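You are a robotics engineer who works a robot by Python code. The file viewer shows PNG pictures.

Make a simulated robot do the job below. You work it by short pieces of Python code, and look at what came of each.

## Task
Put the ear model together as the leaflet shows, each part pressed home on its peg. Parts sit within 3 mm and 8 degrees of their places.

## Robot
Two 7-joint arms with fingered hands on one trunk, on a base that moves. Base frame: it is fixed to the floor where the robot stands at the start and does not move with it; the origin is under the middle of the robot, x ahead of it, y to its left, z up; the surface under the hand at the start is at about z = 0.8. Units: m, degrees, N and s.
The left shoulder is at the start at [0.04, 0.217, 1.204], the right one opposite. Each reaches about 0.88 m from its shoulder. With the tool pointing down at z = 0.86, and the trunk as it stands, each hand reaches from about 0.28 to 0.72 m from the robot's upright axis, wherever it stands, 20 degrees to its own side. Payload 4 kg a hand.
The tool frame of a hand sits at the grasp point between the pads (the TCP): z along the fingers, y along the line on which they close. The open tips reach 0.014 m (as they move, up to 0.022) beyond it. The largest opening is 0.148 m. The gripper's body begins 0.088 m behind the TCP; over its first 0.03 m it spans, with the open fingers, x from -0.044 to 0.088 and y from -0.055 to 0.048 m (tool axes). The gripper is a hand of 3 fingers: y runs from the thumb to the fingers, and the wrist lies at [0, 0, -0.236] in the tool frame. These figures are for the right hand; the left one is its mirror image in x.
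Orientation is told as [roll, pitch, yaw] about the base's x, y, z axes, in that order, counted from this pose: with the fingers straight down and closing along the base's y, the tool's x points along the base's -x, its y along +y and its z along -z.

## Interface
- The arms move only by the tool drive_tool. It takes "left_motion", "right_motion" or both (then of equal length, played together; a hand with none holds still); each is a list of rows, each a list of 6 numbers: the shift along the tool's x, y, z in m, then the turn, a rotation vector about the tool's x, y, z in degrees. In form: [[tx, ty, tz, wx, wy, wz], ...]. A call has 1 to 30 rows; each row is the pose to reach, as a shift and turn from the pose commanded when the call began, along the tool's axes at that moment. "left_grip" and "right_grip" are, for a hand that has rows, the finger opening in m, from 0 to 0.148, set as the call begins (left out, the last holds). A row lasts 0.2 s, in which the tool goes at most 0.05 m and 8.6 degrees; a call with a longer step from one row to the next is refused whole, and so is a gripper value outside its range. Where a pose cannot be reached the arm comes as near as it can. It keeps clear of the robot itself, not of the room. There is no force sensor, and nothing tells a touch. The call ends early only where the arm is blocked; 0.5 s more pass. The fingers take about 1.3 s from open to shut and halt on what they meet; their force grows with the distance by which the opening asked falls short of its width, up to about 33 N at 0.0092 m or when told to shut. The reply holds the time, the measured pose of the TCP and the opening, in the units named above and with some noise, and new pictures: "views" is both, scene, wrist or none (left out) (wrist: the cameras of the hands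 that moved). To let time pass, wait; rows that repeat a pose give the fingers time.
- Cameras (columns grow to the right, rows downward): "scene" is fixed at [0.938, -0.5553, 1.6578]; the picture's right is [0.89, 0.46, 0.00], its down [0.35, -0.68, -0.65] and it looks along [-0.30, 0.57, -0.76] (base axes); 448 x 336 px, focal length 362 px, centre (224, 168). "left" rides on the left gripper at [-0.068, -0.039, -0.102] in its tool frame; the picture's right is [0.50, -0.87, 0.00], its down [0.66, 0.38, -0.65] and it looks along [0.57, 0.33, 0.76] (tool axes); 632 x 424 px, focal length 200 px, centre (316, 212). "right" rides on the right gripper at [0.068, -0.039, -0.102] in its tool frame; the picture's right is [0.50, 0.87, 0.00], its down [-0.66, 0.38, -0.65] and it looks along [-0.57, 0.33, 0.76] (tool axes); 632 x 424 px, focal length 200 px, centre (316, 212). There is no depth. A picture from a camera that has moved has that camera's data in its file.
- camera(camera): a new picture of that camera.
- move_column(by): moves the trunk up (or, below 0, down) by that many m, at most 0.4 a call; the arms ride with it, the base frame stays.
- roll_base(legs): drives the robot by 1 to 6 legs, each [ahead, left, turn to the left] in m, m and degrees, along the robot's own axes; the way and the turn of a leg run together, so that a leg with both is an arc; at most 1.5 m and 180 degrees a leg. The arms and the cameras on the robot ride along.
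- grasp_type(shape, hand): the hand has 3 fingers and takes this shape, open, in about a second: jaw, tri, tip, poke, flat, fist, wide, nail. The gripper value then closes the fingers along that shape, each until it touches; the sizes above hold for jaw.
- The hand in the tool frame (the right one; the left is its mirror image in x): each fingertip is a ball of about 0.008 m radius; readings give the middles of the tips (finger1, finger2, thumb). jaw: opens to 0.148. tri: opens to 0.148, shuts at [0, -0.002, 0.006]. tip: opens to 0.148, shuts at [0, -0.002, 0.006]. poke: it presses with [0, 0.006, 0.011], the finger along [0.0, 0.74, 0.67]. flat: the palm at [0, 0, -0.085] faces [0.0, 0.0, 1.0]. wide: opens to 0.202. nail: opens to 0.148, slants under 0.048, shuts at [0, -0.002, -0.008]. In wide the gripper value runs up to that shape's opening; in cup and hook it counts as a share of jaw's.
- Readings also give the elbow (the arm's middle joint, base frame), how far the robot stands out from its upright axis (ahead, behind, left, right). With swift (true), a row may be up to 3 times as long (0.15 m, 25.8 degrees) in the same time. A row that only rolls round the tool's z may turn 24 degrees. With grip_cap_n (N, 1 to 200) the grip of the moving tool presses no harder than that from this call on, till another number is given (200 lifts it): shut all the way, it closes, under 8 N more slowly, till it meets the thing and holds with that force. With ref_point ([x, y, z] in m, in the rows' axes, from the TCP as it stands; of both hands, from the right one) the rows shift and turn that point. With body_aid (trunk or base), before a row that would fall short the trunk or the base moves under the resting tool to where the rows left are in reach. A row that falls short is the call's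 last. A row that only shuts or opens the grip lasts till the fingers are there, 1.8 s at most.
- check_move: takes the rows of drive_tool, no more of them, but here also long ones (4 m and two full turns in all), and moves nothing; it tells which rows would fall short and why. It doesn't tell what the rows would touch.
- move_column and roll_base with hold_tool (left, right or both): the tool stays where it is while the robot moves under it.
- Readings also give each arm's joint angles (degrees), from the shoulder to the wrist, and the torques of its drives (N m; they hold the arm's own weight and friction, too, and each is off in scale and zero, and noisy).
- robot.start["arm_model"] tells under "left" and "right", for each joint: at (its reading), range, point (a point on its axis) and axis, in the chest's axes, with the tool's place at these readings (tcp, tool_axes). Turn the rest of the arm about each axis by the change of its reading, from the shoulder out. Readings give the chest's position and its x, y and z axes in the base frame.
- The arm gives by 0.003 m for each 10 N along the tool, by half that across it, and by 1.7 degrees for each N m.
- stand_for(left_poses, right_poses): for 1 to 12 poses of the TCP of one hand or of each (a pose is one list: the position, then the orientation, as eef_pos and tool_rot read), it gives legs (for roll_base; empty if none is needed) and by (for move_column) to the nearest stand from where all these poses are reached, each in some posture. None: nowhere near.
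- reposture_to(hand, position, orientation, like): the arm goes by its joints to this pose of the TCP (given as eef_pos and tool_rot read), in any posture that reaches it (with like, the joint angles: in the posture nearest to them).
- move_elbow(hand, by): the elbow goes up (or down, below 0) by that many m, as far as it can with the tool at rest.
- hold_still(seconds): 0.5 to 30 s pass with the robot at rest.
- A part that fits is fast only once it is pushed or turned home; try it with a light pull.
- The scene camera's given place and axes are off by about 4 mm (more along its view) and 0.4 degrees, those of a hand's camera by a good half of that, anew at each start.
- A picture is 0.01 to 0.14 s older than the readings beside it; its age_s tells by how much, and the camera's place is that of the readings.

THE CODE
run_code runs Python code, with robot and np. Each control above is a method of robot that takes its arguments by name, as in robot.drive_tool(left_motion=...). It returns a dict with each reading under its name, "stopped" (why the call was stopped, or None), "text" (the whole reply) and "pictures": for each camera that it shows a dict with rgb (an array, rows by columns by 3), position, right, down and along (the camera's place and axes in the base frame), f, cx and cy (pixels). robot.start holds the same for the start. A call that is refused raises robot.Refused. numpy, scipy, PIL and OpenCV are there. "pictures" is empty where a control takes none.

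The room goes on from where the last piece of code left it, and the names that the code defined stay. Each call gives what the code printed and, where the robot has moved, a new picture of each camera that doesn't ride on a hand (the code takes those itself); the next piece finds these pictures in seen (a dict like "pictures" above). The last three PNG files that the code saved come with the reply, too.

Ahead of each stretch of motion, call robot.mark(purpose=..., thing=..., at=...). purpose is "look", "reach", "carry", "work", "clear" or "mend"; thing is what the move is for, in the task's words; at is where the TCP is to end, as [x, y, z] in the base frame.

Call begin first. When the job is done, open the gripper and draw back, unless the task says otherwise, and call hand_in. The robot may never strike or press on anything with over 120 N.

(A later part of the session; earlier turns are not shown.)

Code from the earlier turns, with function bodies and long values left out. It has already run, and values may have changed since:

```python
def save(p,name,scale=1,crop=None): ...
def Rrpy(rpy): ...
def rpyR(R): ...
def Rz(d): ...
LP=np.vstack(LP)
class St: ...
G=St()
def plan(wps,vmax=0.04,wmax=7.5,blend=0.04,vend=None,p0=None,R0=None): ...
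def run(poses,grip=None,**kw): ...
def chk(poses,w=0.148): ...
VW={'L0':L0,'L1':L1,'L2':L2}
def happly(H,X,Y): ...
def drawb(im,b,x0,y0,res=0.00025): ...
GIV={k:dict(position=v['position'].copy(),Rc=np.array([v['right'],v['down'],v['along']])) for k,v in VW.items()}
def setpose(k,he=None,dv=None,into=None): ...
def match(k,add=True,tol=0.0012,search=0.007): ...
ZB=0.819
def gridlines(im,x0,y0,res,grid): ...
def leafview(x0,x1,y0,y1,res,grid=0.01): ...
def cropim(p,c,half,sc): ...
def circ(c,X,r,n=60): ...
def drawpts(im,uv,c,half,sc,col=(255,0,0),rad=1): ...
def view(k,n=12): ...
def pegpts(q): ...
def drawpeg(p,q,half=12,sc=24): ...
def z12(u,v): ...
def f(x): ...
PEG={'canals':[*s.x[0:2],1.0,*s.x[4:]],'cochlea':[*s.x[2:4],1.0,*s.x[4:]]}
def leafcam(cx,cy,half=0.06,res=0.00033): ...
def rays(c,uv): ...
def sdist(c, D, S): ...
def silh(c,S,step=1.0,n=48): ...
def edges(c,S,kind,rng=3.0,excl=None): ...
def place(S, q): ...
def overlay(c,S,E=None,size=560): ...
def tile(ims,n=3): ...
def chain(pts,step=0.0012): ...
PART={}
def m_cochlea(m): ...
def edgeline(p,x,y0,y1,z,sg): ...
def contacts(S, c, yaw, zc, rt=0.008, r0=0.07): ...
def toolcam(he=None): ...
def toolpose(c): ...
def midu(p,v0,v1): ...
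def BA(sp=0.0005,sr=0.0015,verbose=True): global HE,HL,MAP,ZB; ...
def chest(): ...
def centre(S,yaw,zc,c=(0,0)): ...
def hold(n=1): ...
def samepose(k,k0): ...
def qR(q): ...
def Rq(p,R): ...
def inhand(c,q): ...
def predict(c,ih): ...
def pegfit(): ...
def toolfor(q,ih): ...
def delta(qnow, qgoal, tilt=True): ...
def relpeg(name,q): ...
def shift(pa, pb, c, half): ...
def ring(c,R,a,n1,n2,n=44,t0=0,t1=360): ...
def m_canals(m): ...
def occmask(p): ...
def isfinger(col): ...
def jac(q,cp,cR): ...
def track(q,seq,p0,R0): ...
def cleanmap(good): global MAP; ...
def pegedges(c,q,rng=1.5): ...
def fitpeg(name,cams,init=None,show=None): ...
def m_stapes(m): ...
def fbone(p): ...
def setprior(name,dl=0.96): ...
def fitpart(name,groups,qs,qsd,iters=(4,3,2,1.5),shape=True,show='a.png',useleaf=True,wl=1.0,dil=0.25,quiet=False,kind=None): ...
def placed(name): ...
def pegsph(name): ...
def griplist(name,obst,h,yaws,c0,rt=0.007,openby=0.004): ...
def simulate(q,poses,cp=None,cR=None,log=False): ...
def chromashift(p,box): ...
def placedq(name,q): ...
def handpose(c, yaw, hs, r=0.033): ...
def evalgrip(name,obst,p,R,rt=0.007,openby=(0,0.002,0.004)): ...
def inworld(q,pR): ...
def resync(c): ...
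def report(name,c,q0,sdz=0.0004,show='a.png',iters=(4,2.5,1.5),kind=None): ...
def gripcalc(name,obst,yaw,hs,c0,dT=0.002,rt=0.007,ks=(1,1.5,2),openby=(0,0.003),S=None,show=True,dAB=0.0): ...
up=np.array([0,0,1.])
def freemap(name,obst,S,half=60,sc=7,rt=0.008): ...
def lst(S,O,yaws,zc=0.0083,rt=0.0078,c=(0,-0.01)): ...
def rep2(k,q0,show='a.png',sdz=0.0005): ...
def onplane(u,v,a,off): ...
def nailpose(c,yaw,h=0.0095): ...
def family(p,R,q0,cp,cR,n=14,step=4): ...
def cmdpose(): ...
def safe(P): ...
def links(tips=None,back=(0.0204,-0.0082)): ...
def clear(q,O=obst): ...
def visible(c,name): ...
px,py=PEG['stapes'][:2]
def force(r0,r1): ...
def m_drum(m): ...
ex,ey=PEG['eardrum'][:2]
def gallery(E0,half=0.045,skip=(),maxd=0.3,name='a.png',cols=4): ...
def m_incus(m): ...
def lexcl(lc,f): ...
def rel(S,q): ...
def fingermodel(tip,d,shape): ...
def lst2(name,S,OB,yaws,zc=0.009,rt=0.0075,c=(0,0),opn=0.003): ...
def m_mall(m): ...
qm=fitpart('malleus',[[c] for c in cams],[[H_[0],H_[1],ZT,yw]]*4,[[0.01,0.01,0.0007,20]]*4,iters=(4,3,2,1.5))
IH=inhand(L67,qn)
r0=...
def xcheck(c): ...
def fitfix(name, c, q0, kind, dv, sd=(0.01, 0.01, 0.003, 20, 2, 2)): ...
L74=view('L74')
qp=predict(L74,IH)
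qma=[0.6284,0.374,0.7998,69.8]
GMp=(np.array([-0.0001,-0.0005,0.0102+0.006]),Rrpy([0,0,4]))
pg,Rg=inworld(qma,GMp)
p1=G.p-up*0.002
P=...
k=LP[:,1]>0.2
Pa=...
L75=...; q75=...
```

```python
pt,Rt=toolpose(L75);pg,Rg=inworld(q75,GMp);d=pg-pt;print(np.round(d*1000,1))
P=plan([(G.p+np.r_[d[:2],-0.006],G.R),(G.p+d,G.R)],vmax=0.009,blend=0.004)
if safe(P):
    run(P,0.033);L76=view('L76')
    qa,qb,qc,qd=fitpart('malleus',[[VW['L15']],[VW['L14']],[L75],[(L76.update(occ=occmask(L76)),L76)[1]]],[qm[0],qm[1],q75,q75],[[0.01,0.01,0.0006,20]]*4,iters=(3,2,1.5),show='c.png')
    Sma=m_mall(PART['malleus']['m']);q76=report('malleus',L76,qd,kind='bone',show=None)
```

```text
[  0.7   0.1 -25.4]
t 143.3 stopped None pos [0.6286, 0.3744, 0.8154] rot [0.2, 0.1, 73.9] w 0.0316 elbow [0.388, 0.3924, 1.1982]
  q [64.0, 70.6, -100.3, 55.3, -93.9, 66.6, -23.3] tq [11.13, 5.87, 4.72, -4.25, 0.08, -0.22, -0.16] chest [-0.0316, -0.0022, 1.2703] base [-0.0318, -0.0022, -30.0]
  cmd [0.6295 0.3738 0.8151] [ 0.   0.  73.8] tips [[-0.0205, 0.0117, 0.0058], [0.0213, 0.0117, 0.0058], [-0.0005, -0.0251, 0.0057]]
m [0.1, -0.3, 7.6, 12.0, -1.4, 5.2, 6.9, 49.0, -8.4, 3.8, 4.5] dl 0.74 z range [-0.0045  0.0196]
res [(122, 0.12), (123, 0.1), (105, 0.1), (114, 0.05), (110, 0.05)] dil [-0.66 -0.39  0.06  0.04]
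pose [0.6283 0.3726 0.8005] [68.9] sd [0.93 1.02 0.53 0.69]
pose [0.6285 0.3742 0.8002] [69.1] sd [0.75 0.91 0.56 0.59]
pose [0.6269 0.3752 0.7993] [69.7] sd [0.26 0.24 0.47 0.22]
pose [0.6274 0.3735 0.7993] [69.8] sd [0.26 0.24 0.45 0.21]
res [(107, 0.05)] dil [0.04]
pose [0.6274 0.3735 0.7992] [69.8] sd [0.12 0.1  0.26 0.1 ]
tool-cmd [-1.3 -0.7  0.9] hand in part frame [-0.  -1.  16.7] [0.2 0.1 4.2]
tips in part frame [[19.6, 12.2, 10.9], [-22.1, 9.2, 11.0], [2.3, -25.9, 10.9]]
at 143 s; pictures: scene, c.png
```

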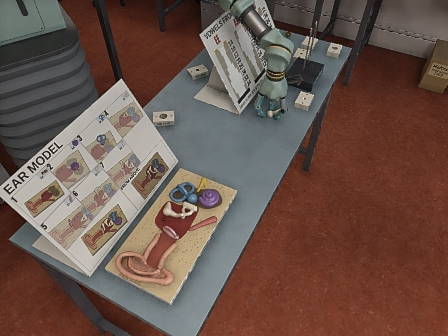

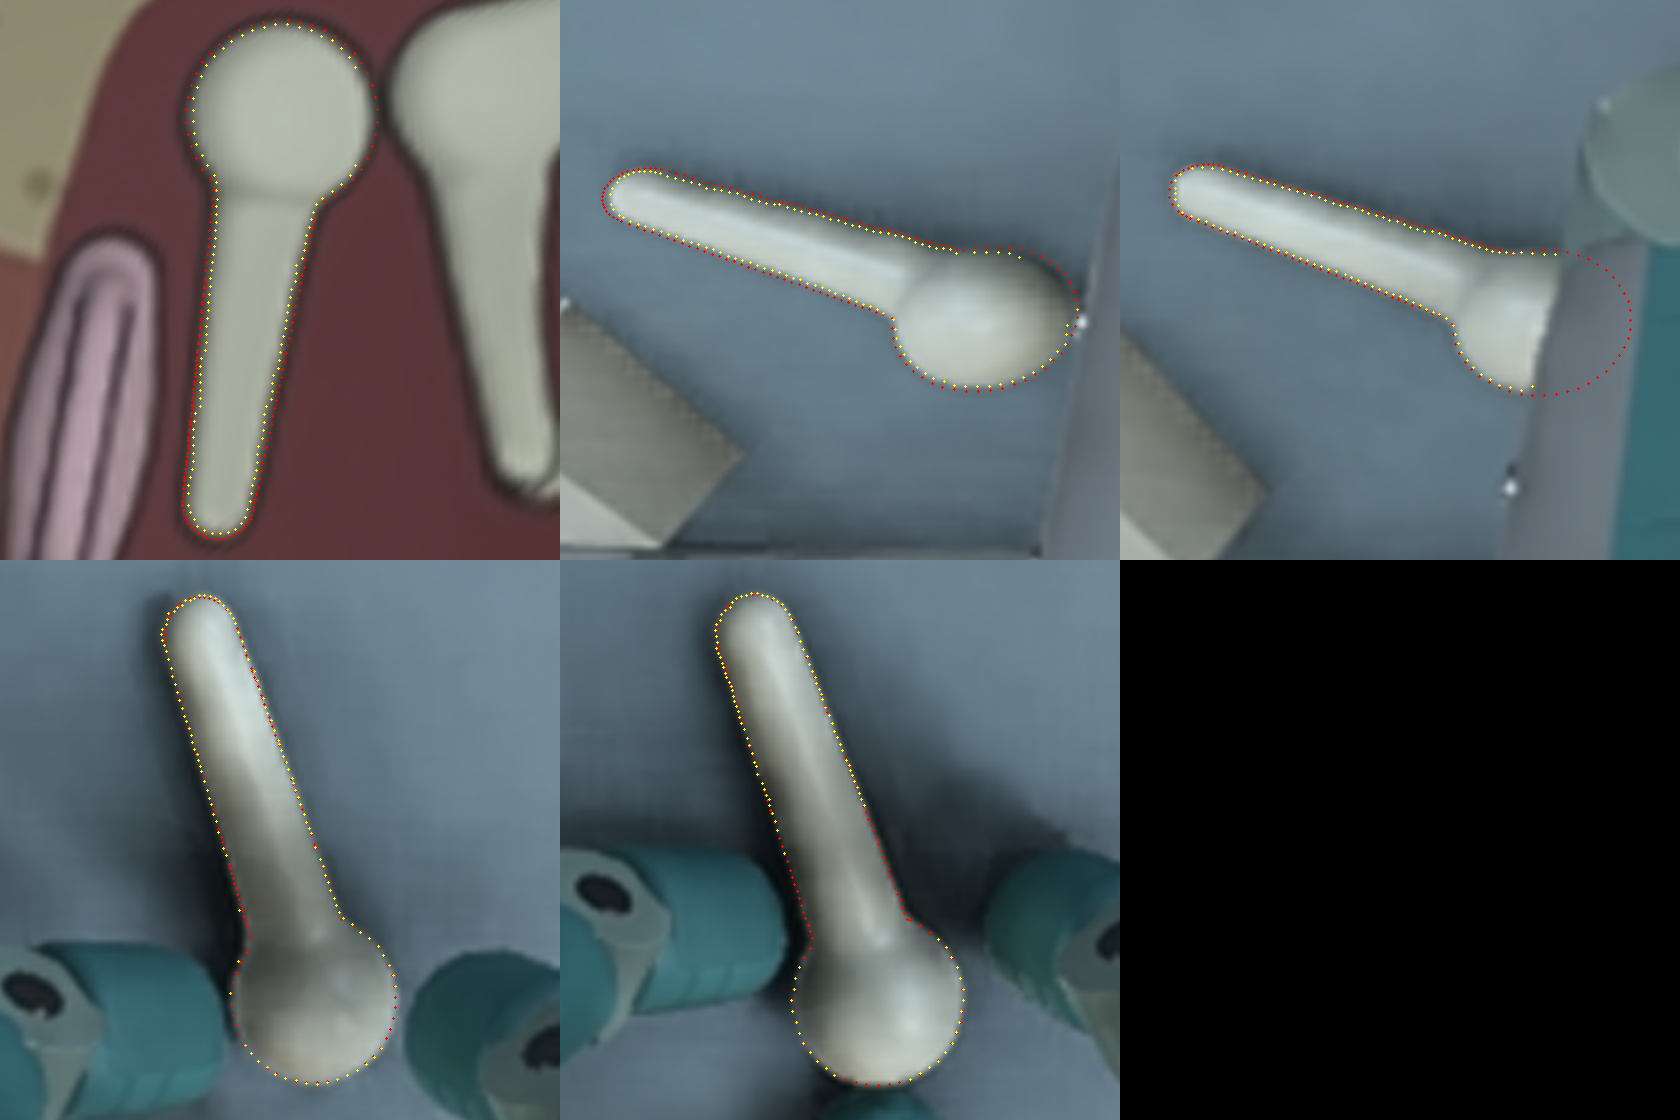

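```python
p1=G.p+Rz(69.8)@np.array([0,0.0005,-0.0009])
run([(p1,G.R)]);run(hold(1),0.0,grip_cap_n=10)
L77=view('L77');q77=report('malleus',L77,list(q76)+[0,0],sdz=0.0004,kind='bone',iters=(5,3,2,1.5));save(L77,'b.png',4,(220,110,420,290))
```

```text
t 144.0 stopped None pos [0.6286, 0.3731, 0.8163] rot [0.1, 0.1, 74.0] w 0.0316 elbow [0.388, 0.3924, 1.1982]
  q [63.9, 70.7, -100.3, 55.5, -93.9, 66.4, -22.9] tq [9.68, 5.93, 3.82, -4.14, -0.11, -0.19, -0.14] chest [-0.0316, -0.0022, 1.2703] base [-0.0318, -0.0022, -30.0]
  cmd [0.6291 0.374  0.8142] [ 0.   0.  73.8] tips [[-0.0205, 0.0117, 0.0058], [0.0213, 0.0117, 0.0058], [-0.0004, -0.0235, 0.0061]]
t 144.8 stopped None pos [0.6284, 0.373, 0.8151] rot [0.1, 0.2, 74.0] w 0.0149 elbow [0.3904, 0.3918, 1.1989]
  q [64.0, 70.7, -100.2, 55.5, -93.9, 66.5, -23.0] tq [9.96, 5.57, 3.37, -4.43, -0.1, -0.21, -0.16] chest [-0.0316, -0.0022, 1.2703] base [-0.0317, -0.0022, -30.0]
  cmd [0.6291 0.374  0.8142] [ 0.   0.  73.8] tips [[-0.0163, 0.0089, 0.007], [0.0144, 0.0076, 0.007], [0.0001, -0.017, 0.0079]]
res [(101, 0.07)] dil [-0.01]
pose [0.6275 0.3742 0.799 ] [68.3  0.8 -0.7] sd [0.28 0.29 0.33 0.23 1.16 1.32]
tool-cmd [-0.4 -0.6  1.5] hand in part frame [-0.1 -1.4 16.6] [0.5 1.2 5.6]
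tips in part frame [[15.1, 9.1, 9.4], [-15.3, 4.8, 10.0], [1.3, -18.3, 8.6]]
at 145 s; pictures: scene, a.png, b.png
```

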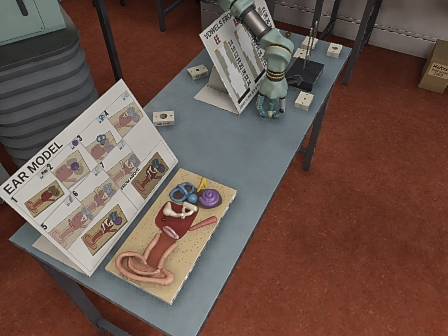

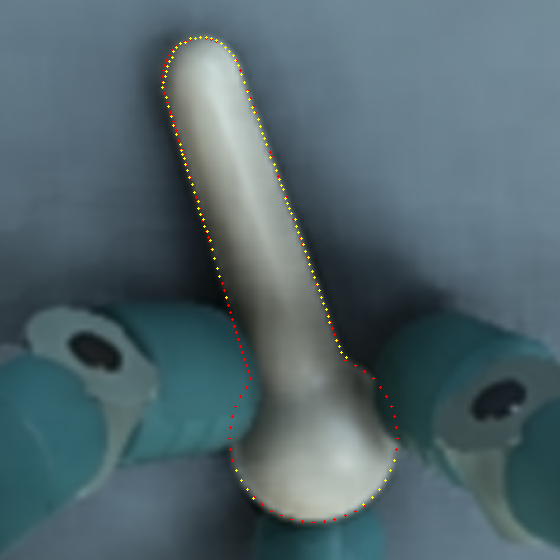

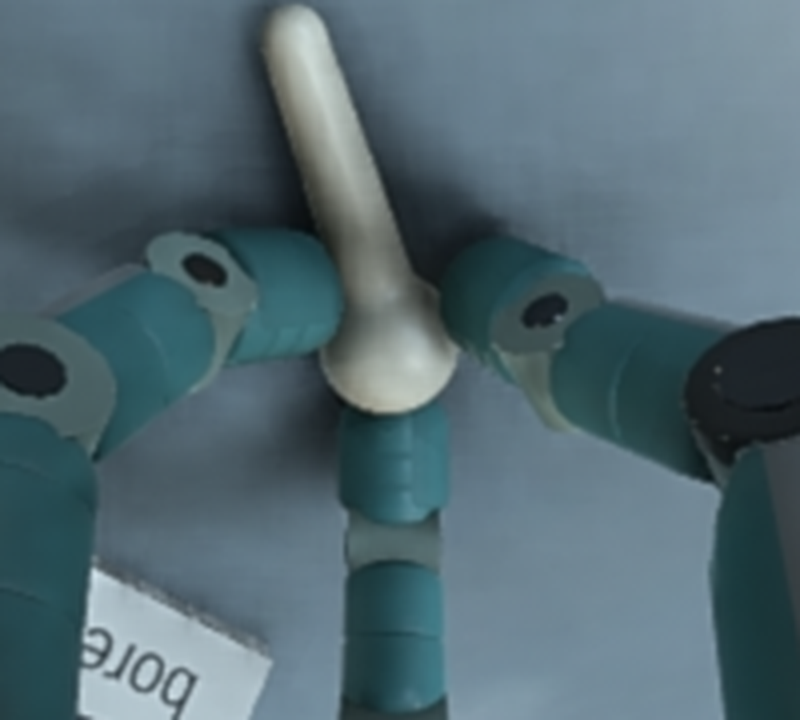

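```python
IH=inhand(L77,q77);mx,my=PEG['malleus'][:2]
ph,Rh=toolfor([mx,my,ZB+0.014,0,0,0],IH);ph=ph+[0.0015,0.0015,-0.001];print(ph,rpyR(Rh))
P=plan([(G.p+up*0.008,G.R),(G.p+up*0.06+[0,-0.012,0],G.R),((0.60,0.10,0.893),40),(ph+up*0.042,Rh),(ph,Rh)],vmax=0.04,blend=0.03)
print(len(P),np.round([p for p,R in P],3).tolist());chk(P,0.03);print(simulate(G.r['left_joint angles'],P)[::2])
if safe(P):
    robot.mark(purpose='carry',thing='hammer',at=[float(x) for x in ph])
    run(P);L78=view('L78');match('L78');BA(verbose=False)
    qp=predict(L78,IH);print('pred',relpeg('malleus',qp))
    q78=report('malleus',L78,qp,sdz=0.0008,kind='bone_red',iters=(4,2,1.5));print(relpeg('malleus',q78),ZB);save(L78,'b.png',3,(170,60,470,290))
```

```text
[ 0.54886338 -0.16957539  0.8493597 ] [0.50786552 1.19530645 5.62585387]
18 [[0.629, 0.373, 0.827], [0.629, 0.361, 0.863], [0.625, 0.327, 0.877], [0.621, 0.289, 0.879], [0.617, 0.251, 0.882], [0.613, 0.213, 0.885], [0.608, 0.175, 0.888], [0.604, 0.137, 0.89], [0.599, 0.099, 0.892], [0.593, 0.061, 0.893], [0.585, 0.023, 0.893], [0.578, -0.014, 0.892], [0.571, -0.052, 0.892], [0.564, -0.09, 0.892], [0.557, -0.128, 0.892], [0.55, -0.164, 0.886], [0.549, -0.17, 0.859], [0.549, -0.17, 0.849]]
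18 every row is in reach
left fingertips at the last pose, as now bent (base frame): [[0.562, -0.159, 0.844], [0.532, -0.163, 0.844], [0.549, -0.187, 0.844]]
min leaflet clearance 0.06834071114507863
(array([  77.58099182,   17.58218191, -104.58828075,   58.73086937,
       -113.09278788,   81.80751944,  -35.50546124]), np.float64(0.09413836343163408))
t 149.1 stopped None pos [0.5468, -0.172, 0.8513] rot [0.4, 1.0, 5.4] w 0.017 elbow [0.4547, 0.0751, 1.1963]
  q [80.2, 18.7, -106.6, 63.1, -111.7, 81.0, -32.5] tq [21.61, -0.56, 5.41, -2.31, -0.1, -0.28, -0.08] chest [-0.0311, -0.0018, 1.2597] base [-0.0318, -0.0022, -30.0]
  cmd [ 0.5489 -0.1696  0.8494] [0.5 1.2 5.6] tips [[-0.0147, 0.0075, 0.0048], [0.0146, 0.0085, 0.0055], [-0.0005, -0.016, 0.006]]
L78 blobs 52 matched 48 shift [ 0.0005 -0.003 ]
pred [-0.15 -0.19 14.84 -0.07 -0.24 -0.12]
res [(100, 0.05)] dil [0.03]
pose [ 0.5475 -0.1699  0.8352] [-0.4 -0.1  0.1] sd [0.43 0.24 0.54 0.28 1.45 1.26]
tool-cmd [-1.7 -1.6  2. ] hand in part frame [-0.4 -1.4 16.2] [0.4 1.  5.9]
tips in part frame [[13.4, 7.6, 11.2], [-15.8, 5.6, 11.0], [1.7, -17.2, 10.1]]
[ 0.06 -0.24 15.3  -0.37 -0.14  0.1 ] 0.8198940428223769
at 149 s; pictures: scene, a.png, b.png
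```

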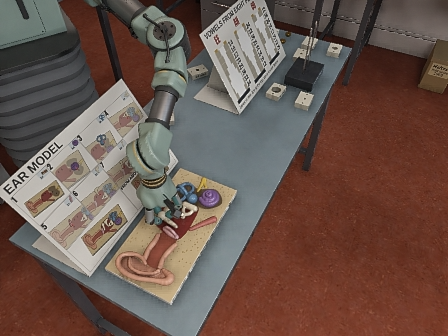

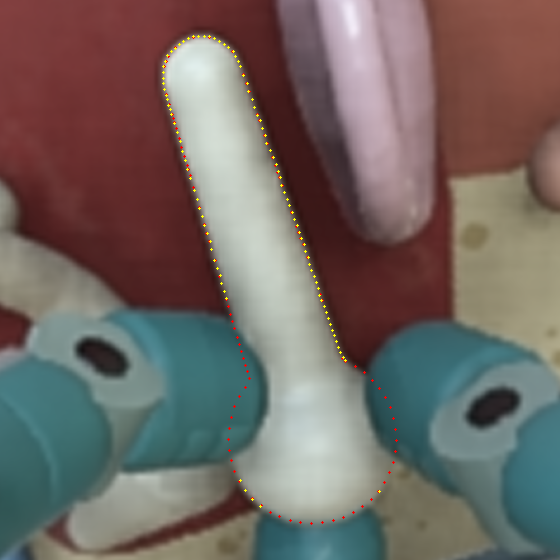

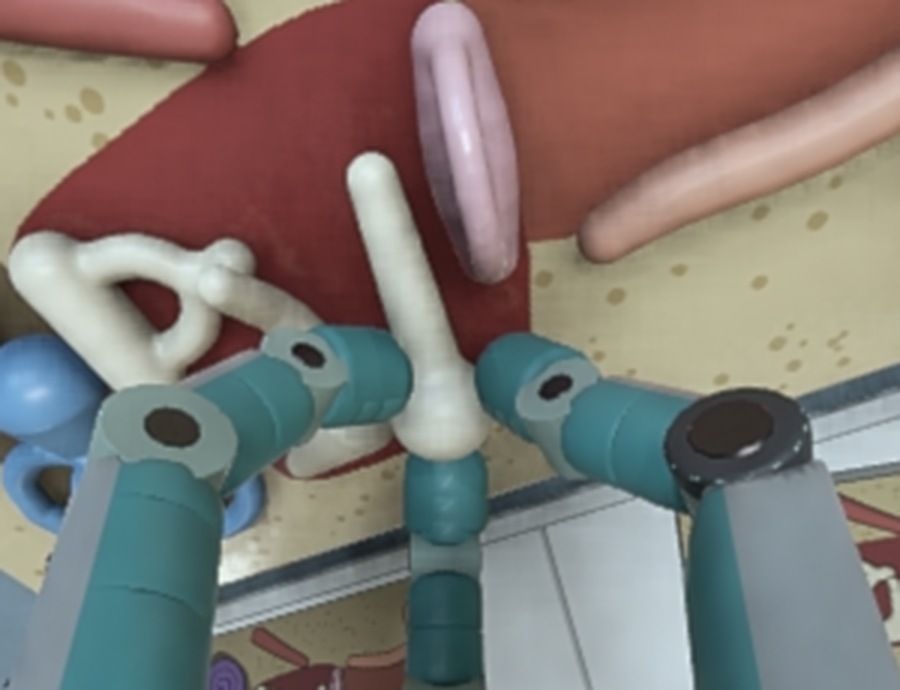

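```python
qn=(np.array(q78)+np.array(qp))/2;IH=inhand(L78,qn)
pc,Rc=delta(qn,[mx+0.0006,my+0.0004,ZB+0.0074,0,0,0])
P=plan([(pc+up*0.004,Rc),(pc,Rc)],vmax=0.004,blend=0.002)
if safe(P):
    run(P);r0=G.r;L79=view('L79');match('L79');BA(verbose=False)
    qp=predict(L79,IH);print('pred',relpeg('malleus',qp))
    q79=report('malleus',L79,qp,sdz=0.0006,kind='bone_red',iters=(3,2,1.5));print(relpeg('malleus',q79),ZB);print(xcheck(L79))
```

```text
t 150.2 stopped None pos [0.5473, -0.17, 0.8431] rot [0.7, 1.1, 5.5] w 0.017 elbow [0.4519, 0.0654, 1.1864]
  q [79.3, 18.0, -106.8, 61.0, -111.4, 80.9, -33.6] tq [21.61, -1.72, 5.25, -3.29, -0.05, -0.19, -0.18] chest [-0.0311, -0.0018, 1.2597] base [-0.0318, -0.0022, -30.0]
  cmd [ 0.5495 -0.169   0.8417] [0.7 1.2 5.9] tips [[-0.0147, 0.0075, 0.0048], [0.0146, 0.0085, 0.0055], [-0.0005, -0.016, 0.006]]
L79 blobs 47 matched 44 shift [ 0.0005 -0.    ]
pred [ 1.33  0.42  6.78 -0.25  0.26  0.14]
res [(101, 0.02)] dil [0.03]
pose [ 0.5488 -0.1693  0.8272] [-0.3  0.6  0.6] sd [0.4  0.23 0.43 0.27 1.42 1.21]
tool-cmd [-0.9 -1.7  1.5] hand in part frame [-0.3 -1.3 16. ] [0.1 0.7 5.8]
tips in part frame [[13.5, 7.7, 11.1], [-15.8, 5.7, 10.7], [1.7, -17.1, 10.0]]
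[ 1.33  0.36  7.15 -0.27  0.57  0.55] 0.8200353630935782
[array([ 0.11,  0.79, -1.04, -1.36]), array([ 0.33,  0.08,  0.33, -0.15])]
at 150 s; pictures: scene, a.png
```

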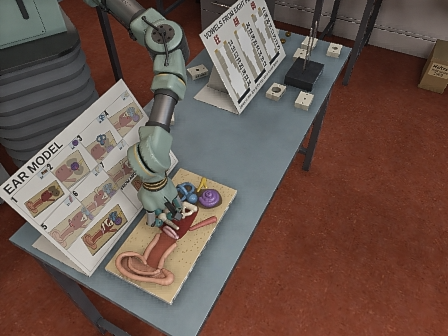

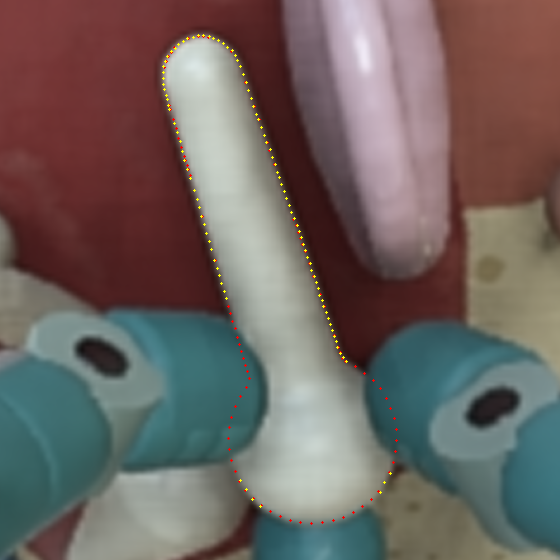

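```python
robot.mark(purpose='work',thing='hammer',at=[mx,my,ZB+0.016])
p1=G.p+[-0.0006,-0.0001,0]
run([(p1-up*d,G.R) for d in (0.0004,0.0025,0.0045)]);L80=view('L80');match('L80');BA(verbose=False)
qp=predict(L80,IH);print('pred',relpeg('malleus',qp),'force',force(r0,G.r))
q80=report('malleus',L80,qp,sdz=0.001,kind='bone_red',iters=(3,2,1.5),show=None);print(relpeg('malleus',q80),ZB)
```

```text
t 151.3 stopped None pos [0.5474, -0.1695, 0.8374] rot [0.8, 1.1, 5.9] w 0.017 elbow [0.4535, 0.0654, 1.1826]
  q [78.7, 17.7, -106.8, 60.6, -111.6, 80.4, -33.1] tq [21.4, -2.03, 5.29, -2.88, 0.06, -0.21, -0.09] chest [-0.0311, -0.0018, 1.2597] base [-0.0318, -0.0022, -30.0]
  cmd [ 0.5489 -0.1691  0.8372] [0.7 1.2 5.9] tips [[-0.0147, 0.0075, 0.0048], [0.0146, 0.0085, 0.0055], [-0.0005, -0.016, 0.006]]
L80 blobs 46 matched 39 shift [-0. -0.]
pred [0.26 0.3  1.01 0.11 0.29 0.11] force 0.3
res [(102, 0.04)] dil [-0.05]
pose [ 0.5478 -0.1695  0.8218] [0.  0.8 0.4] sd [0.45 0.25 0.54 0.27 1.43 1.29]
tool-cmd [-1.4 -1.7  0.3] hand in part frame [-0.4 -1.1 15.7] [-0.1  0.9  5.9]
tips in part frame [[13.4, 7.9, 10.7], [-15.9, 5.9, 10.4], [1.6, -17.0, 9.7]]
[0.37 0.11 1.73 0.01 0.84 0.36] 0.820078911393175
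at 151 s; pictures: scene
```

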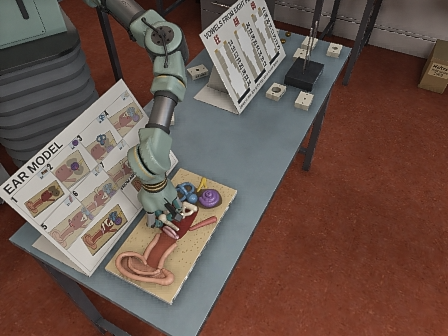

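```python
p1=G.p.copy()
run([(p1+[0,0.0001*d*1000,-d],G.R) for d in (0.0025,0.005,0.008,0.0095)]);L81=view('L81');match('L81');BA(verbose=False)
qp=predict(L81,IH);print('pred',relpeg('malleus',qp),'force',force(r0,G.r))
q81=report('malleus',L81,[*qp[:2],ZB,*qp[3:]],sdz=0.001,kind='bone_red',iters=(3,2,1.5));print(relpeg('malleus',q81),ZB);save(L81,'b.png',3,(170,60,470,290))
```

```text
t 152.7 stopped None pos [0.5473, -0.1709, 0.835] rot [0.5, 1.1, 5.9] w 0.0175 elbow [0.4523, 0.0655, 1.1818]
  q [78.3, 17.6, -106.6, 60.1, -111.5, 80.0, -33.3] tq [15.86, -1.38, 2.56, -3.79, -0.54, -0.61, -0.15] chest [-0.0312, -0.0018, 1.2598] base [-0.0317, -0.0023, -30.0]
  cmd [ 0.5489 -0.1682  0.8277] [0.7 1.2 5.9] tips [[-0.0155, 0.009, 0.0049], [0.0146, 0.0085, 0.0055], [0.0001, -0.0152, 0.0055]]
L81 blobs 44 matched 42 shift [-0.      0.0015]
pred [ 0.83 -0.3  -1.59  0.16  0.03  0.09] force 10.6
res [(101, 0.04)] dil [-0.04]
pose [ 0.5481 -0.1696  0.8204] [-0.   0.3 -0.1] sd [0.47 0.25 0.54 0.27 1.42 1.27]
tool-cmd [-0.8 -3.2  7.3] hand in part frame [ 0.  -1.7 14.6] [0.2 1.3 6. ]
tips in part frame [[14.4, 8.9, 9.4], [-15.5, 5.2, 9.4], [1.4, -16.8, 9.0]]
[ 0.61  0.07  0.26 -0.03  0.32 -0.08] 0.8201275269920486
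at 153 s; pictures: scene, a.png, b.png
```

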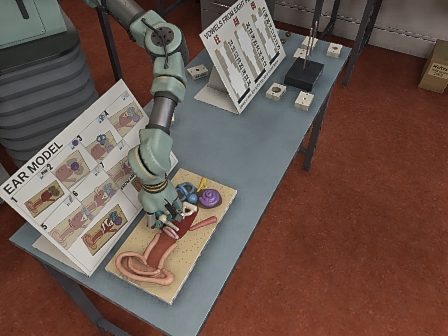

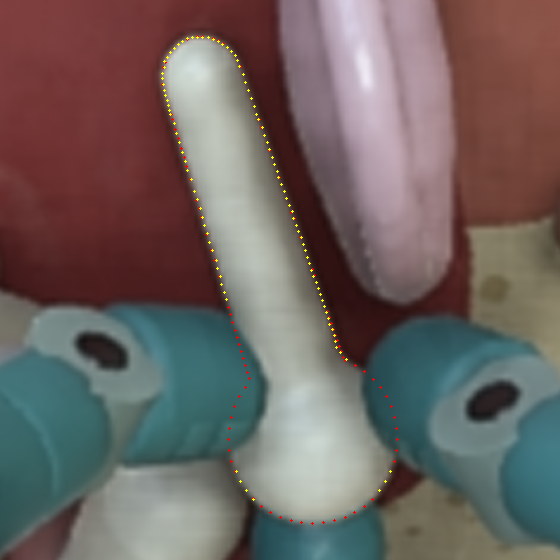

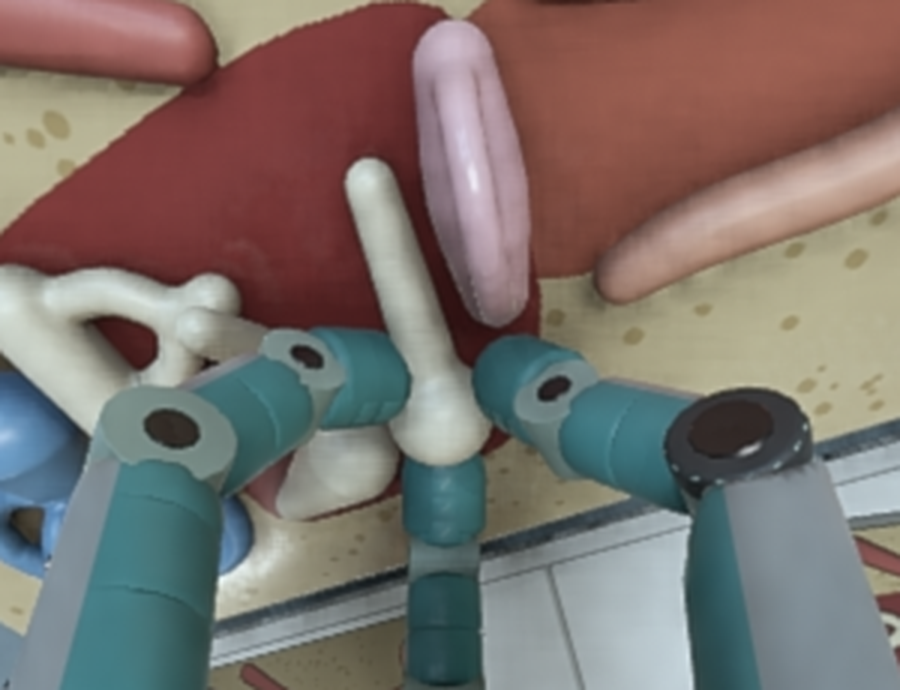

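```python
p1=np.array([0.5491,-0.1691,0.8388])
run([((G.p+p1)/2,G.R),(p1-up*0.002,G.R),(p1,G.R)]);L82=view('L82');match('L82');BA(verbose=False)
qp=predict(L82,IH);print('pred',relpeg('malleus',qp),'force',force(r0,G.r))
q82=report('malleus',L82,[*qp[:2],ZB+0.001,*qp[3:]],sdz=0.002,kind='bone_red',iters=(3,2,1.5),show=None);print(relpeg('malleus',q82),ZB)
```

```text
t 153.6 stopped None pos [0.5476, -0.1712, 0.8396] rot [0.7, 1.2, 5.9] w 0.018 elbow [0.4533, 0.0702, 1.184]
  q [79.0, 17.8, -106.8, 60.7, -111.4, 80.6, -33.2] tq [22.52, -0.45, 5.34, -2.58, -0.08, -0.1, -0.11] chest [-0.031, -0.0022, 1.2597] base [-0.0319, -0.0022, -30.0]
  cmd [ 0.5491 -0.1691  0.8388] [0.7 1.2 5.9] tips [[-0.015, 0.0085, 0.0066], [0.0146, 0.0085, 0.0055], [0.0001, -0.0152, 0.0055]]
L82 blobs 48 matched 40 shift [-0.     -0.0005]
pred [ 0.84 -0.04  3.12  0.11  0.26  0.11] force -1.4
res [(100, 0.03)] dil [-0.01]
pose [ 0.5483 -0.1695  0.8237] [-0.4  0.6  0.3] sd [0.5  0.26 0.61 0.28 1.43 1.34]
tool-cmd [-1.  -2.1  0.8] hand in part frame [-0.3 -1.5 16. ] [0.1 0.9 6.2]
tips in part frame [[13.6, 8.6, 9.2], [-15.8, 5.4, 10.7], [1.2, -16.6, 10.5]]
[ 0.85  0.12  3.56 -0.35  0.6   0.33] 0.8200999712609266
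at 154 s; pictures: scene
```

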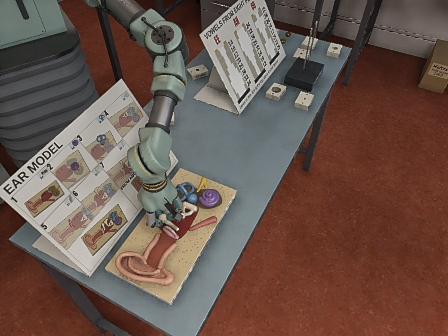

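```python
robot.mark(purpose='mend',thing='hammer',at=[mx,my,ZB+0.019])
run([(G.p+[-0.0002,0.0008,-0.0003],G.R)]*2,0.025)
L83=view('L83');match('L83');BA(verbose=False)
q83=report('malleus',L83,[mx+0.0005,my,ZB+0.0005,0,0,0],sdz=0.002,kind='bone_red',iters=(4,2,1.5));print(relpeg('malleus',q83),ZB)
```

```text
t 154.8 stopped None pos [0.5472, -0.1697, 0.8405] rot [0.7, 1.2, 5.9] w 0.0243 elbow [0.4552, 0.0684, 1.1844]
  q [79.0, 18.0, -106.8, 60.9, -111.5, 80.6, -33.1] tq [21.96, -1.02, 5.7, -3.6, -0.03, -0.23, -0.13] chest [-0.0311, -0.0021, 1.2597] base [-0.0318, -0.0022, -30.0]
  cmd [ 0.5489 -0.1683  0.8385] [0.7 1.2 5.9] tips [[-0.0177, 0.0105, 0.0066], [0.0177, 0.0103, 0.0055], [0.0003, -0.0198, 0.0057]]
L83 blobs 44 matched 39 shift [-0.001  -0.0005]
res [(119, 0.04)] dil [-0.04]
pose [ 0.5481 -0.1698  0.8203] [ 0.2  0.2 -0. ] sd [0.5  0.24 0.54 0.27 1.39 1.34]
tool-cmd [-0.7 -1.9  1.5] hand in part frame [ 0.1 -0.3 19.7] [0.5 1.2 5.7]
tips in part frame [[16.5, 12.0, 12.8], [-18.6, 8.3, 14.7], [1.6, -20.0, 13.8]]
[ 0.6  -0.18  0.28  0.21  0.22 -0.03] 0.8200149500816994
at 155 s; pictures: scene, a.png
```

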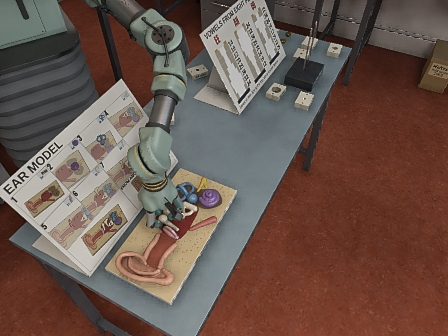

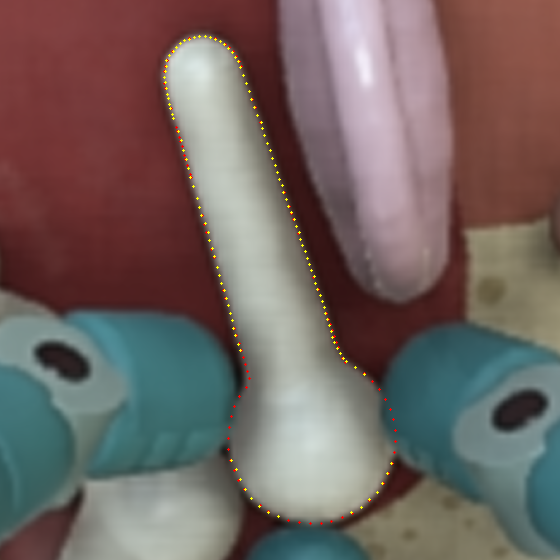

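```python
run([(G.p+[0,-0.0003,-0.0005],G.R)]*3,0.0,grip_cap_n=22);r1=G.r
L84=view('L84');match('L84');BA(verbose=False)
q84=report('malleus',L84,q83,sdz=0.002,kind='bone_red',iters=(3,2,1.5),show=None);print(relpeg('malleus',q84),'force',force(r0,G.r))
p1=G.p.copy();robot.mark(purpose='work',thing='hammer',at=[mx,my,ZB+0.018])
run([(p1+[0,0.0001*d*1000,-d],G.R) for d in (0.003,0.006,0.0085)]);L85=view('L85');match('L85');BA(verbose=False)
q85=report('malleus',L85,q83,sdz=0.002,kind='bone_red',iters=(3,2,1.5));print(relpeg('malleus',q85),'force',force(r0,G.r))
```

```text
t 156.1 stopped None pos [0.5483, -0.1709, 0.8382] rot [0.8, 1.1, 5.9] w 0.018 elbow [0.4511, 0.066, 1.1838]
  q [78.9, 17.9, -106.9, 60.9, -111.5, 80.5, -33.1] tq [22.04, -2.0, 5.38, -2.44, 0.14, -0.27, -0.11] chest [-0.0311, -0.0021, 1.2597] base [-0.0318, -0.0022, -30.0]
  cmd [ 0.5489 -0.1686  0.838 ] [0.7 1.2 5.9] tips [[-0.0133, 0.0074, 0.0046], [0.0133, 0.0079, 0.0044], [-0.0002, -0.0149, 0.0049]]
L84 blobs 43 matched 38 shift [ 0.0005 -0.0005]
res [(99, 0.04)] dil [-0.05]
pose [ 0.548  -0.1696  0.8207] [-2.8  0.3 -0.2] sd [0.52 0.27 0.69 0.24 1.46 1.35]
tool-cmd [-0.8 -1.4  1.1] hand in part frame [ 0.1 -0.3 18.4] [0.5 1.3 8.7]
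tips in part frame [[12.0, 9.1, 13.6], [-14.4, 5.5, 14.4], [2.4, -15.0, 13.4]]
[ 0.59  0.05  0.49 -2.77  0.29 -0.18] force -0.7
t 157.0 stopped None pos [0.5488, -0.1691, 0.8386] rot [0.6, 1.1, 6.0] w 0.0176 elbow [0.4537, 0.0696, 1.1859]
  q [78.7, 17.8, -106.8, 60.4, -111.5, 80.4, -33.2] tq [14.25, -2.09, 2.31, -3.35, -0.46, -1.11, -0.21] chest [-0.0313, -0.002, 1.2599] base [-0.0316, -0.0023, -30.0]
  cmd [ 0.5489 -0.1678  0.8295] [0.7 1.2 5.9] tips [[-0.0133, 0.0074, 0.0046], [0.0133, 0.0079, 0.0044], [-0.0004, -0.0139, 0.0037]]
L85 blobs 45 matched 40 shift [-0.0005 -0.0005]
res [(101, 0.04)] dil [-0.04]
pose [ 0.5482 -0.1696  0.8207] [-2.7  0.2 -0.1] sd [0.52 0.26 0.66 0.24 1.45 1.34]
tool-cmd [-0.2 -2.5  8.6] hand in part frame [ 0.6 -0.6 17.4] [0.5 1.2 8.7]
tips in part frame [[12.5, 8.7, 12.6], [-13.9, 5.2, 13.4], [3.0, -14.3, 13.6]]
[ 0.69  0.06  0.52 -2.73  0.21 -0.06] force 13.3
at 157 s; pictures: scene, a.png
```

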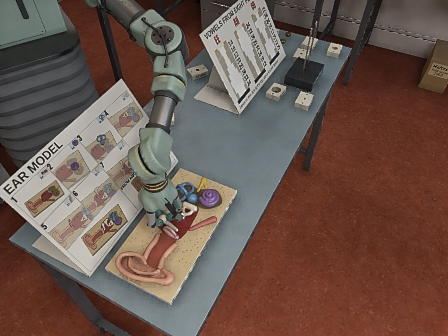

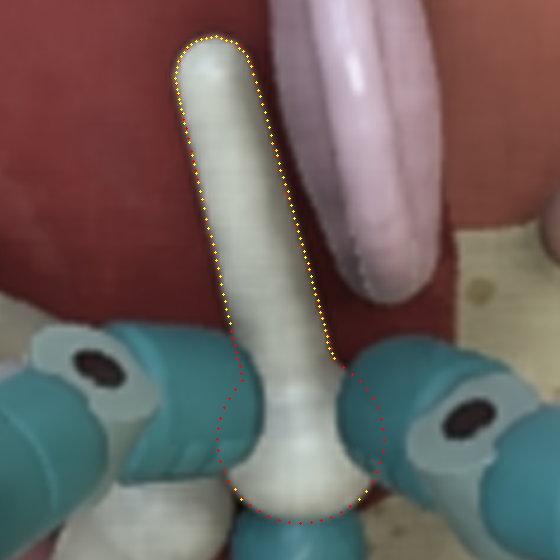

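```python
p1=np.array([0.5489,-0.1686,0.8415])
run([((G.p+p1)/2,G.R),(p1-up*0.002,G.R),(p1,G.R)]);L86=view('L86');match('L86');BA(verbose=False)
q86=report('malleus',L86,q85,sdz=0.003,kind='bone_red',iters=(4,2,1.5),show=None);print(relpeg('malleus',q86),'force',force(r0,G.r))
```

```text
t 158.2 stopped None pos [0.5482, -0.1695, 0.8416] rot [0.9, 1.1, 5.9] w 0.0169 elbow [0.4547, 0.0697, 1.1859]
  q [79.3, 18.1, -106.9, 61.3, -111.5, 80.7, -32.9] tq [22.92, -1.5, 5.79, -2.5, 0.17, -0.08, -0.18] chest [-0.031, -0.0023, 1.2597] base [-0.0319, -0.0022, -30.0]
  cmd [ 0.5489 -0.1686  0.8415] [0.7 1.2 5.9] tips [[-0.0133, 0.0074, 0.0046], [0.0131, 0.0071, 0.0041], [0.0004, -0.0153, 0.005]]
L86 blobs 51 matched 45 shift [-0.    -0.001]
res [(102, 0.01)] dil [-0.01]
pose [ 0.548  -0.1695  0.8233] [-2.5  0.2  0.1] sd [0.52 0.27 0.7  0.24 1.45 1.36]
tool-cmd [-0.5 -1.2  0.8] hand in part frame [ 0.4 -0.2 19. ] [0.6 1.  8.5]
tips in part frame [[12.4, 9.1, 14.3], [-13.7, 4.9, 15.2], [2.2, -15.4, 13.9]]
[ 0.53  0.12  3.07 -2.55  0.2   0.13] force -2.3
at 158 s; pictures: scene
```

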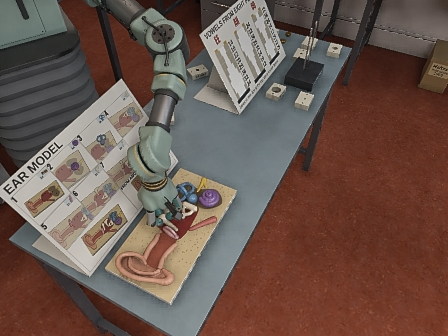

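```python
def zfit(name,k,kind,q0,dv=0.0):
    c=VW[k];c['occ']=occmask(c);q=fitfix(name,c,q0,kind,dv);p,R=toolpose(c);r=GIV[k]['r']
    print(name,k,relpeg(name,q),'tool z %.1f'%((p[2]-ZB)*1000),'cmd %.1f'%((GIV[k]['cmd'][0][2]-0.82)*1000),'tq',r['left_joint torques'][0]);return q
for k in ('L9','L10','L11','L12','L13'): zfit('cochlea',k,'cochlea',[*PEG['cochlea'][:2],ZB+(0.003 if k=='L9' else 0),0,0,0])
for k in ('L18','L19','L20','L21'): zfit('canals',k,'canals',[*PEG['canals'][:2],ZB+(0.003 if k=='L18' else 0),0,0,0])
for k in ('L50','L51','L52','L53','L54'): zfit('stapes',k,'bone_red',[px,py,ZB,-1,0,0],-0.08)
for k in ('L59','L60','L61','L62','L63'): zfit('eardrum',k,'pink_red',[ex,ey,ZB+(0.003 if k=='L59' else 0.001),0,0,0],-0.2)
for k in ('L80','L81','L83','L84','L85'): zfit('malleus',k,'bone_red',[mx,my,ZB,-1,0,0],-0.03)
```

```text
cochlea L9 [ 0.57 -0.35  3.32  0.61 -1.24  0.47] tool z 18.1 cmd 17.7 tq 20.33
cochlea L10 [ 0.85 -0.52  0.76  0.12 -0.8   0.77] tool z 15.1 cmd 11.7 tq 16.26
cochlea L11 [ 0.85 -0.59  0.89  0.32 -0.87  0.6 ] tool z 14.7 cmd 8.7 tq 13.67
cochlea L12 [ 0.79 -0.43  0.75  0.92 -0.69  1.12] tool z 15.6 cmd 16.7 tq 20.6
cochlea L13 [ 0.96  0.02  0.93  0.29 -0.2   0.89] tool z 69.7 cmd 70.0 tq 20.33
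canals L18 [ 1.54  0.96  2.59 -0.06 -1.46  0.36] tool z 23.6 cmd 22.1 tq 19.42
canals L19 [ 2.05  1.12  0.2   0.45  0.44 -0.03] tool z 20.0 cmd 13.6 tq 15.3
canals L20 [ 1.8   1.07 -0.21  0.4   0.52  0.33] tool z 21.0 cmd 21.6 tq 20.36
canals L21 [ 1.76  0.9   0.14  0.3   0.44 -0.02] tool z 72.8 cmd 73.0 tq 20.67
stapes L50 [ 0.23  0.37 -0.81 -1.72 -0.23  0.48] tool z 24.7 cmd 23.9 tq 21.39
stapes L51 [-0.09  0.64 -1.38 -1.34  0.09  0.59] tool z 19.5 cmd 17.5 tq 21.08
stapes L52 [-0.18  0.75 -1.6  -1.22  0.09  0.17] tool z 11.6 cmd 6.0 tq 18.02
stapes L53 [-0.14  0.62 -1.41 -0.91 -0.5   0.58] tool z 10.9 cmd 1.5 tq 14.07
stapes L54 [ 0.    0.38 -1.04 -0.72 -1.66  0.89] tool z 54.0 cmd 53.5 tq 21.74
eardrum L59 [ 0.44 -0.79  4.31  0.72 -0.27  0.39] tool z 14.6 cmd 13.0 tq 22.36
eardrum L60 [ 1.02 -0.38  1.47 -0.34  0.73  0.25] tool z 10.5 cmd 2.5 tq 15.22
eardrum L61 [ 0.9  -0.13  1.4  -0.48  1.63  0.34] tool z 9.7 cmd 0.0 tq 12.63
eardrum L62 [ 0.58 -0.4   1.24  0.61  0.47  1.86] tool z 12.4 cmd 14.0 tq 25.48
eardrum L63 [ 1.02 -0.35  2.14 -0.17 -0.24 -0.08] tool z 59.2 cmd 58.5 tq 23.38
malleus L80 [0.3  0.19 1.68 0.05 0.99 0.58] tool z 17.3 cmd 17.2 tq 21.4
malleus L81 [ 0.64  0.19  0.21 -0.07  0.7  -0.19] tool z 14.8 cmd 7.7 tq 15.86
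malleus L83 [ 0.57 -0.12  0.23  0.23  0.31  0.04] tool z 19.8 cmd 18.5 tq 21.96
malleus L84 [ 0.56  0.11  0.46 -2.8   0.31 -0.1 ] tool z 18.9 cmd 18.0 tq 22.04
malleus L85 [ 0.63  0.05  0.41 -2.66  0.12  0.1 ] tool z 18.0 cmd 9.5 tq 14.25
at 158 s; pictures: none, as the robot has not moved
```

```python
robot.mark(purpose='work',thing='hammer',at=[mx,my,ZB+0.018])
pc,Rc=delta(q86,[q86[0],q86[1],q86[2],0.1,*q86[4:]]);print(pc-G.p)
P=[(pc-up*0.0012,Rc)]+[(pc+[0,0.0001*max(d-0.0026,0)*1000,-d],Rc) for d in (0.0035,0.0065,0.0095,0.0125)]
run(P);L87=view('L87');match('L87');BA(verbose=False)
q87=zfit('malleus','L87','bone_red',[mx,my,ZB,0,0,0],-0.03);p,R=toolpose(L87);print('force',force(r0,G.r),np.round((p-G.p)*1000,1),np.round(qR(q87).T@(p-q87[:3])*1000,1))
```

```text
[-4.58421551e-05  3.90840446e-05  2.36364595e-07]
t 159.9 stopped None pos [0.5482, -0.1699, 0.8369] rot [0.7, 1.2, 8.5] w 0.0174 elbow [0.4509, 0.0653, 1.1816]
  q [78.7, 17.7, -106.6, 60.2, -111.6, 80.5, -30.9] tq [13.5, -1.33, 1.62, -3.17, -0.71, -1.09, -0.21] chest [-0.0313, -0.0018, 1.2599] base [-0.0316, -0.0023, -30.0]
  cmd [ 0.5489 -0.1676  0.829 ] [0.7 1.2 8.5] tips [[-0.0115, 0.0086, 0.0049], [0.0125, 0.0081, 0.0059], [-0.0001, -0.0141, 0.0035]]
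L87 blobs 47 matched 39 shift [ 0.0005 -0.0005]
malleus L87 [ 0.4  -0.1   0.12  1.3   0.02  0.58] tool z 17.8 cmd 9.0 tq 13.5
force 14.9 [ 0.3 -3.1  9.1] [ 1.1 -0.9 17.7]
at 160 s; pictures: scene
```

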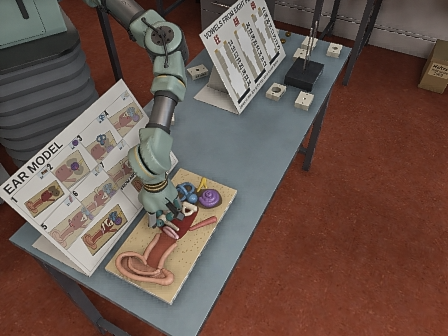

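```python
p1=np.array([0.5490,-0.1685,0.8392])
run([((G.p+p1)/2,G.R),(p1-up*0.002,G.R),(p1-up*0.0008,G.R),(p1,G.R)]);L88=view('L88');match('L88');BA(verbose=False)
q88=zfit('malleus','L88','bone_red',[mx,my,ZB,0,0,0],-0.03);p,R=toolpose(L88);print('force',force(r0,G.r),np.round((p-G.p)*1000,1),np.round(qR(q88).T@(p-q88[:3])*1000,1))
```

```text
t 161.0 stopped None pos [0.5483, -0.1696, 0.8396] rot [0.9, 0.9, 8.6] w 0.0173 elbow [0.453, 0.0668, 1.1815]
  q [79.0, 18.0, -106.8, 61.0, -111.7, 80.6, -30.5] tq [22.2, -1.61, 4.87, -1.95, 0.18, 0.03, -0.08] chest [-0.031, -0.0021, 1.2597] base [-0.0319, -0.0022, -30.0]
  cmd [ 0.549  -0.1685  0.8392] [0.7 1.2 8.5] tips [[-0.0131, 0.0066, 0.0052], [0.0125, 0.0081, 0.0059], [-0.0001, -0.0141, 0.0035]]
L88 blobs 48 matched 42 shift [-0.     -0.0005]
malleus L88 [ 0.37  0.4   0.8   0.13 -0.19 -0.81] tool z 19.3 cmd 19.2 tq 22.2
force -0.6 [-0.5 -1.3  0.4] [ 0.9 -0.6 18.5]
at 161 s; pictures: scene
```

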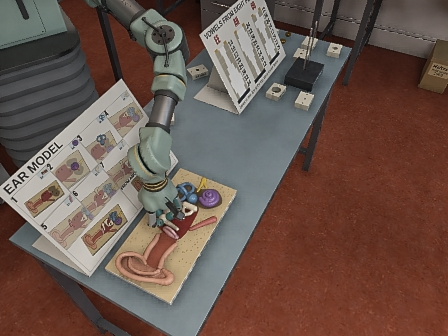

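```python
pn=np.array([0.5490,-0.1685,0.8380])
run([(pn+[0,0.0001*d*1000,-d],G.R) for d in (0.002,0.006,0.0095,0.012)]);L89=view('L89');match('L89');BA(verbose=False)
q89=zfit('malleus','L89','bone_red',[mx,my,ZB,0,0,0],-0.03);p,R=toolpose(L89);print('force',force(r0,G.r),np.round((p-G.p)*1000,1),np.round(qR(q89).T@(p-q89[:3])*1000,1))
print(np.round((p+np.array(G.r['left_fingertips'])@R.T-[mx,my,ZB])*1000,1));save(L89,'b.png',3,(170,60,470,290))
```

```text
t 162.2 stopped None pos [0.5496, -0.1708, 0.8373] rot [0.7, 1.0, 8.6] w 0.0187 elbow [0.4528, 0.0681, 1.1819]
  q [78.6, 17.7, -106.7, 60.3, -111.7, 80.3, -30.6] tq [11.08, -2.01, 1.07, -3.37, -0.33, -0.86, -0.16] chest [-0.0314, -0.0017, 1.2599] base [-0.0316, -0.0023, -30.0]
  cmd [ 0.549  -0.1673  0.826 ] [0.7 1.2 8.5] tips [[-0.0121, 0.0077, 0.0051], [0.0143, 0.0083, 0.0048], [-0.0001, -0.0141, 0.0035]]
L89 blobs 49 matched 41 shift [ 0.0005 -0.001 ]
malleus L89 [0.33 0.01 0.09 0.36 0.15 0.39] tool z 17.2 cmd 6.0 tq 11.08
force 18.9 [ 0.2 -3.2 11.7] [ 1.3 -0.8 17.1]
[[ 12.5   8.6  12. ]
 [-13.7   5.3  12.7]
 [  3.9 -14.8  13.5]]
at 162 s; pictures: scene, b.png
```

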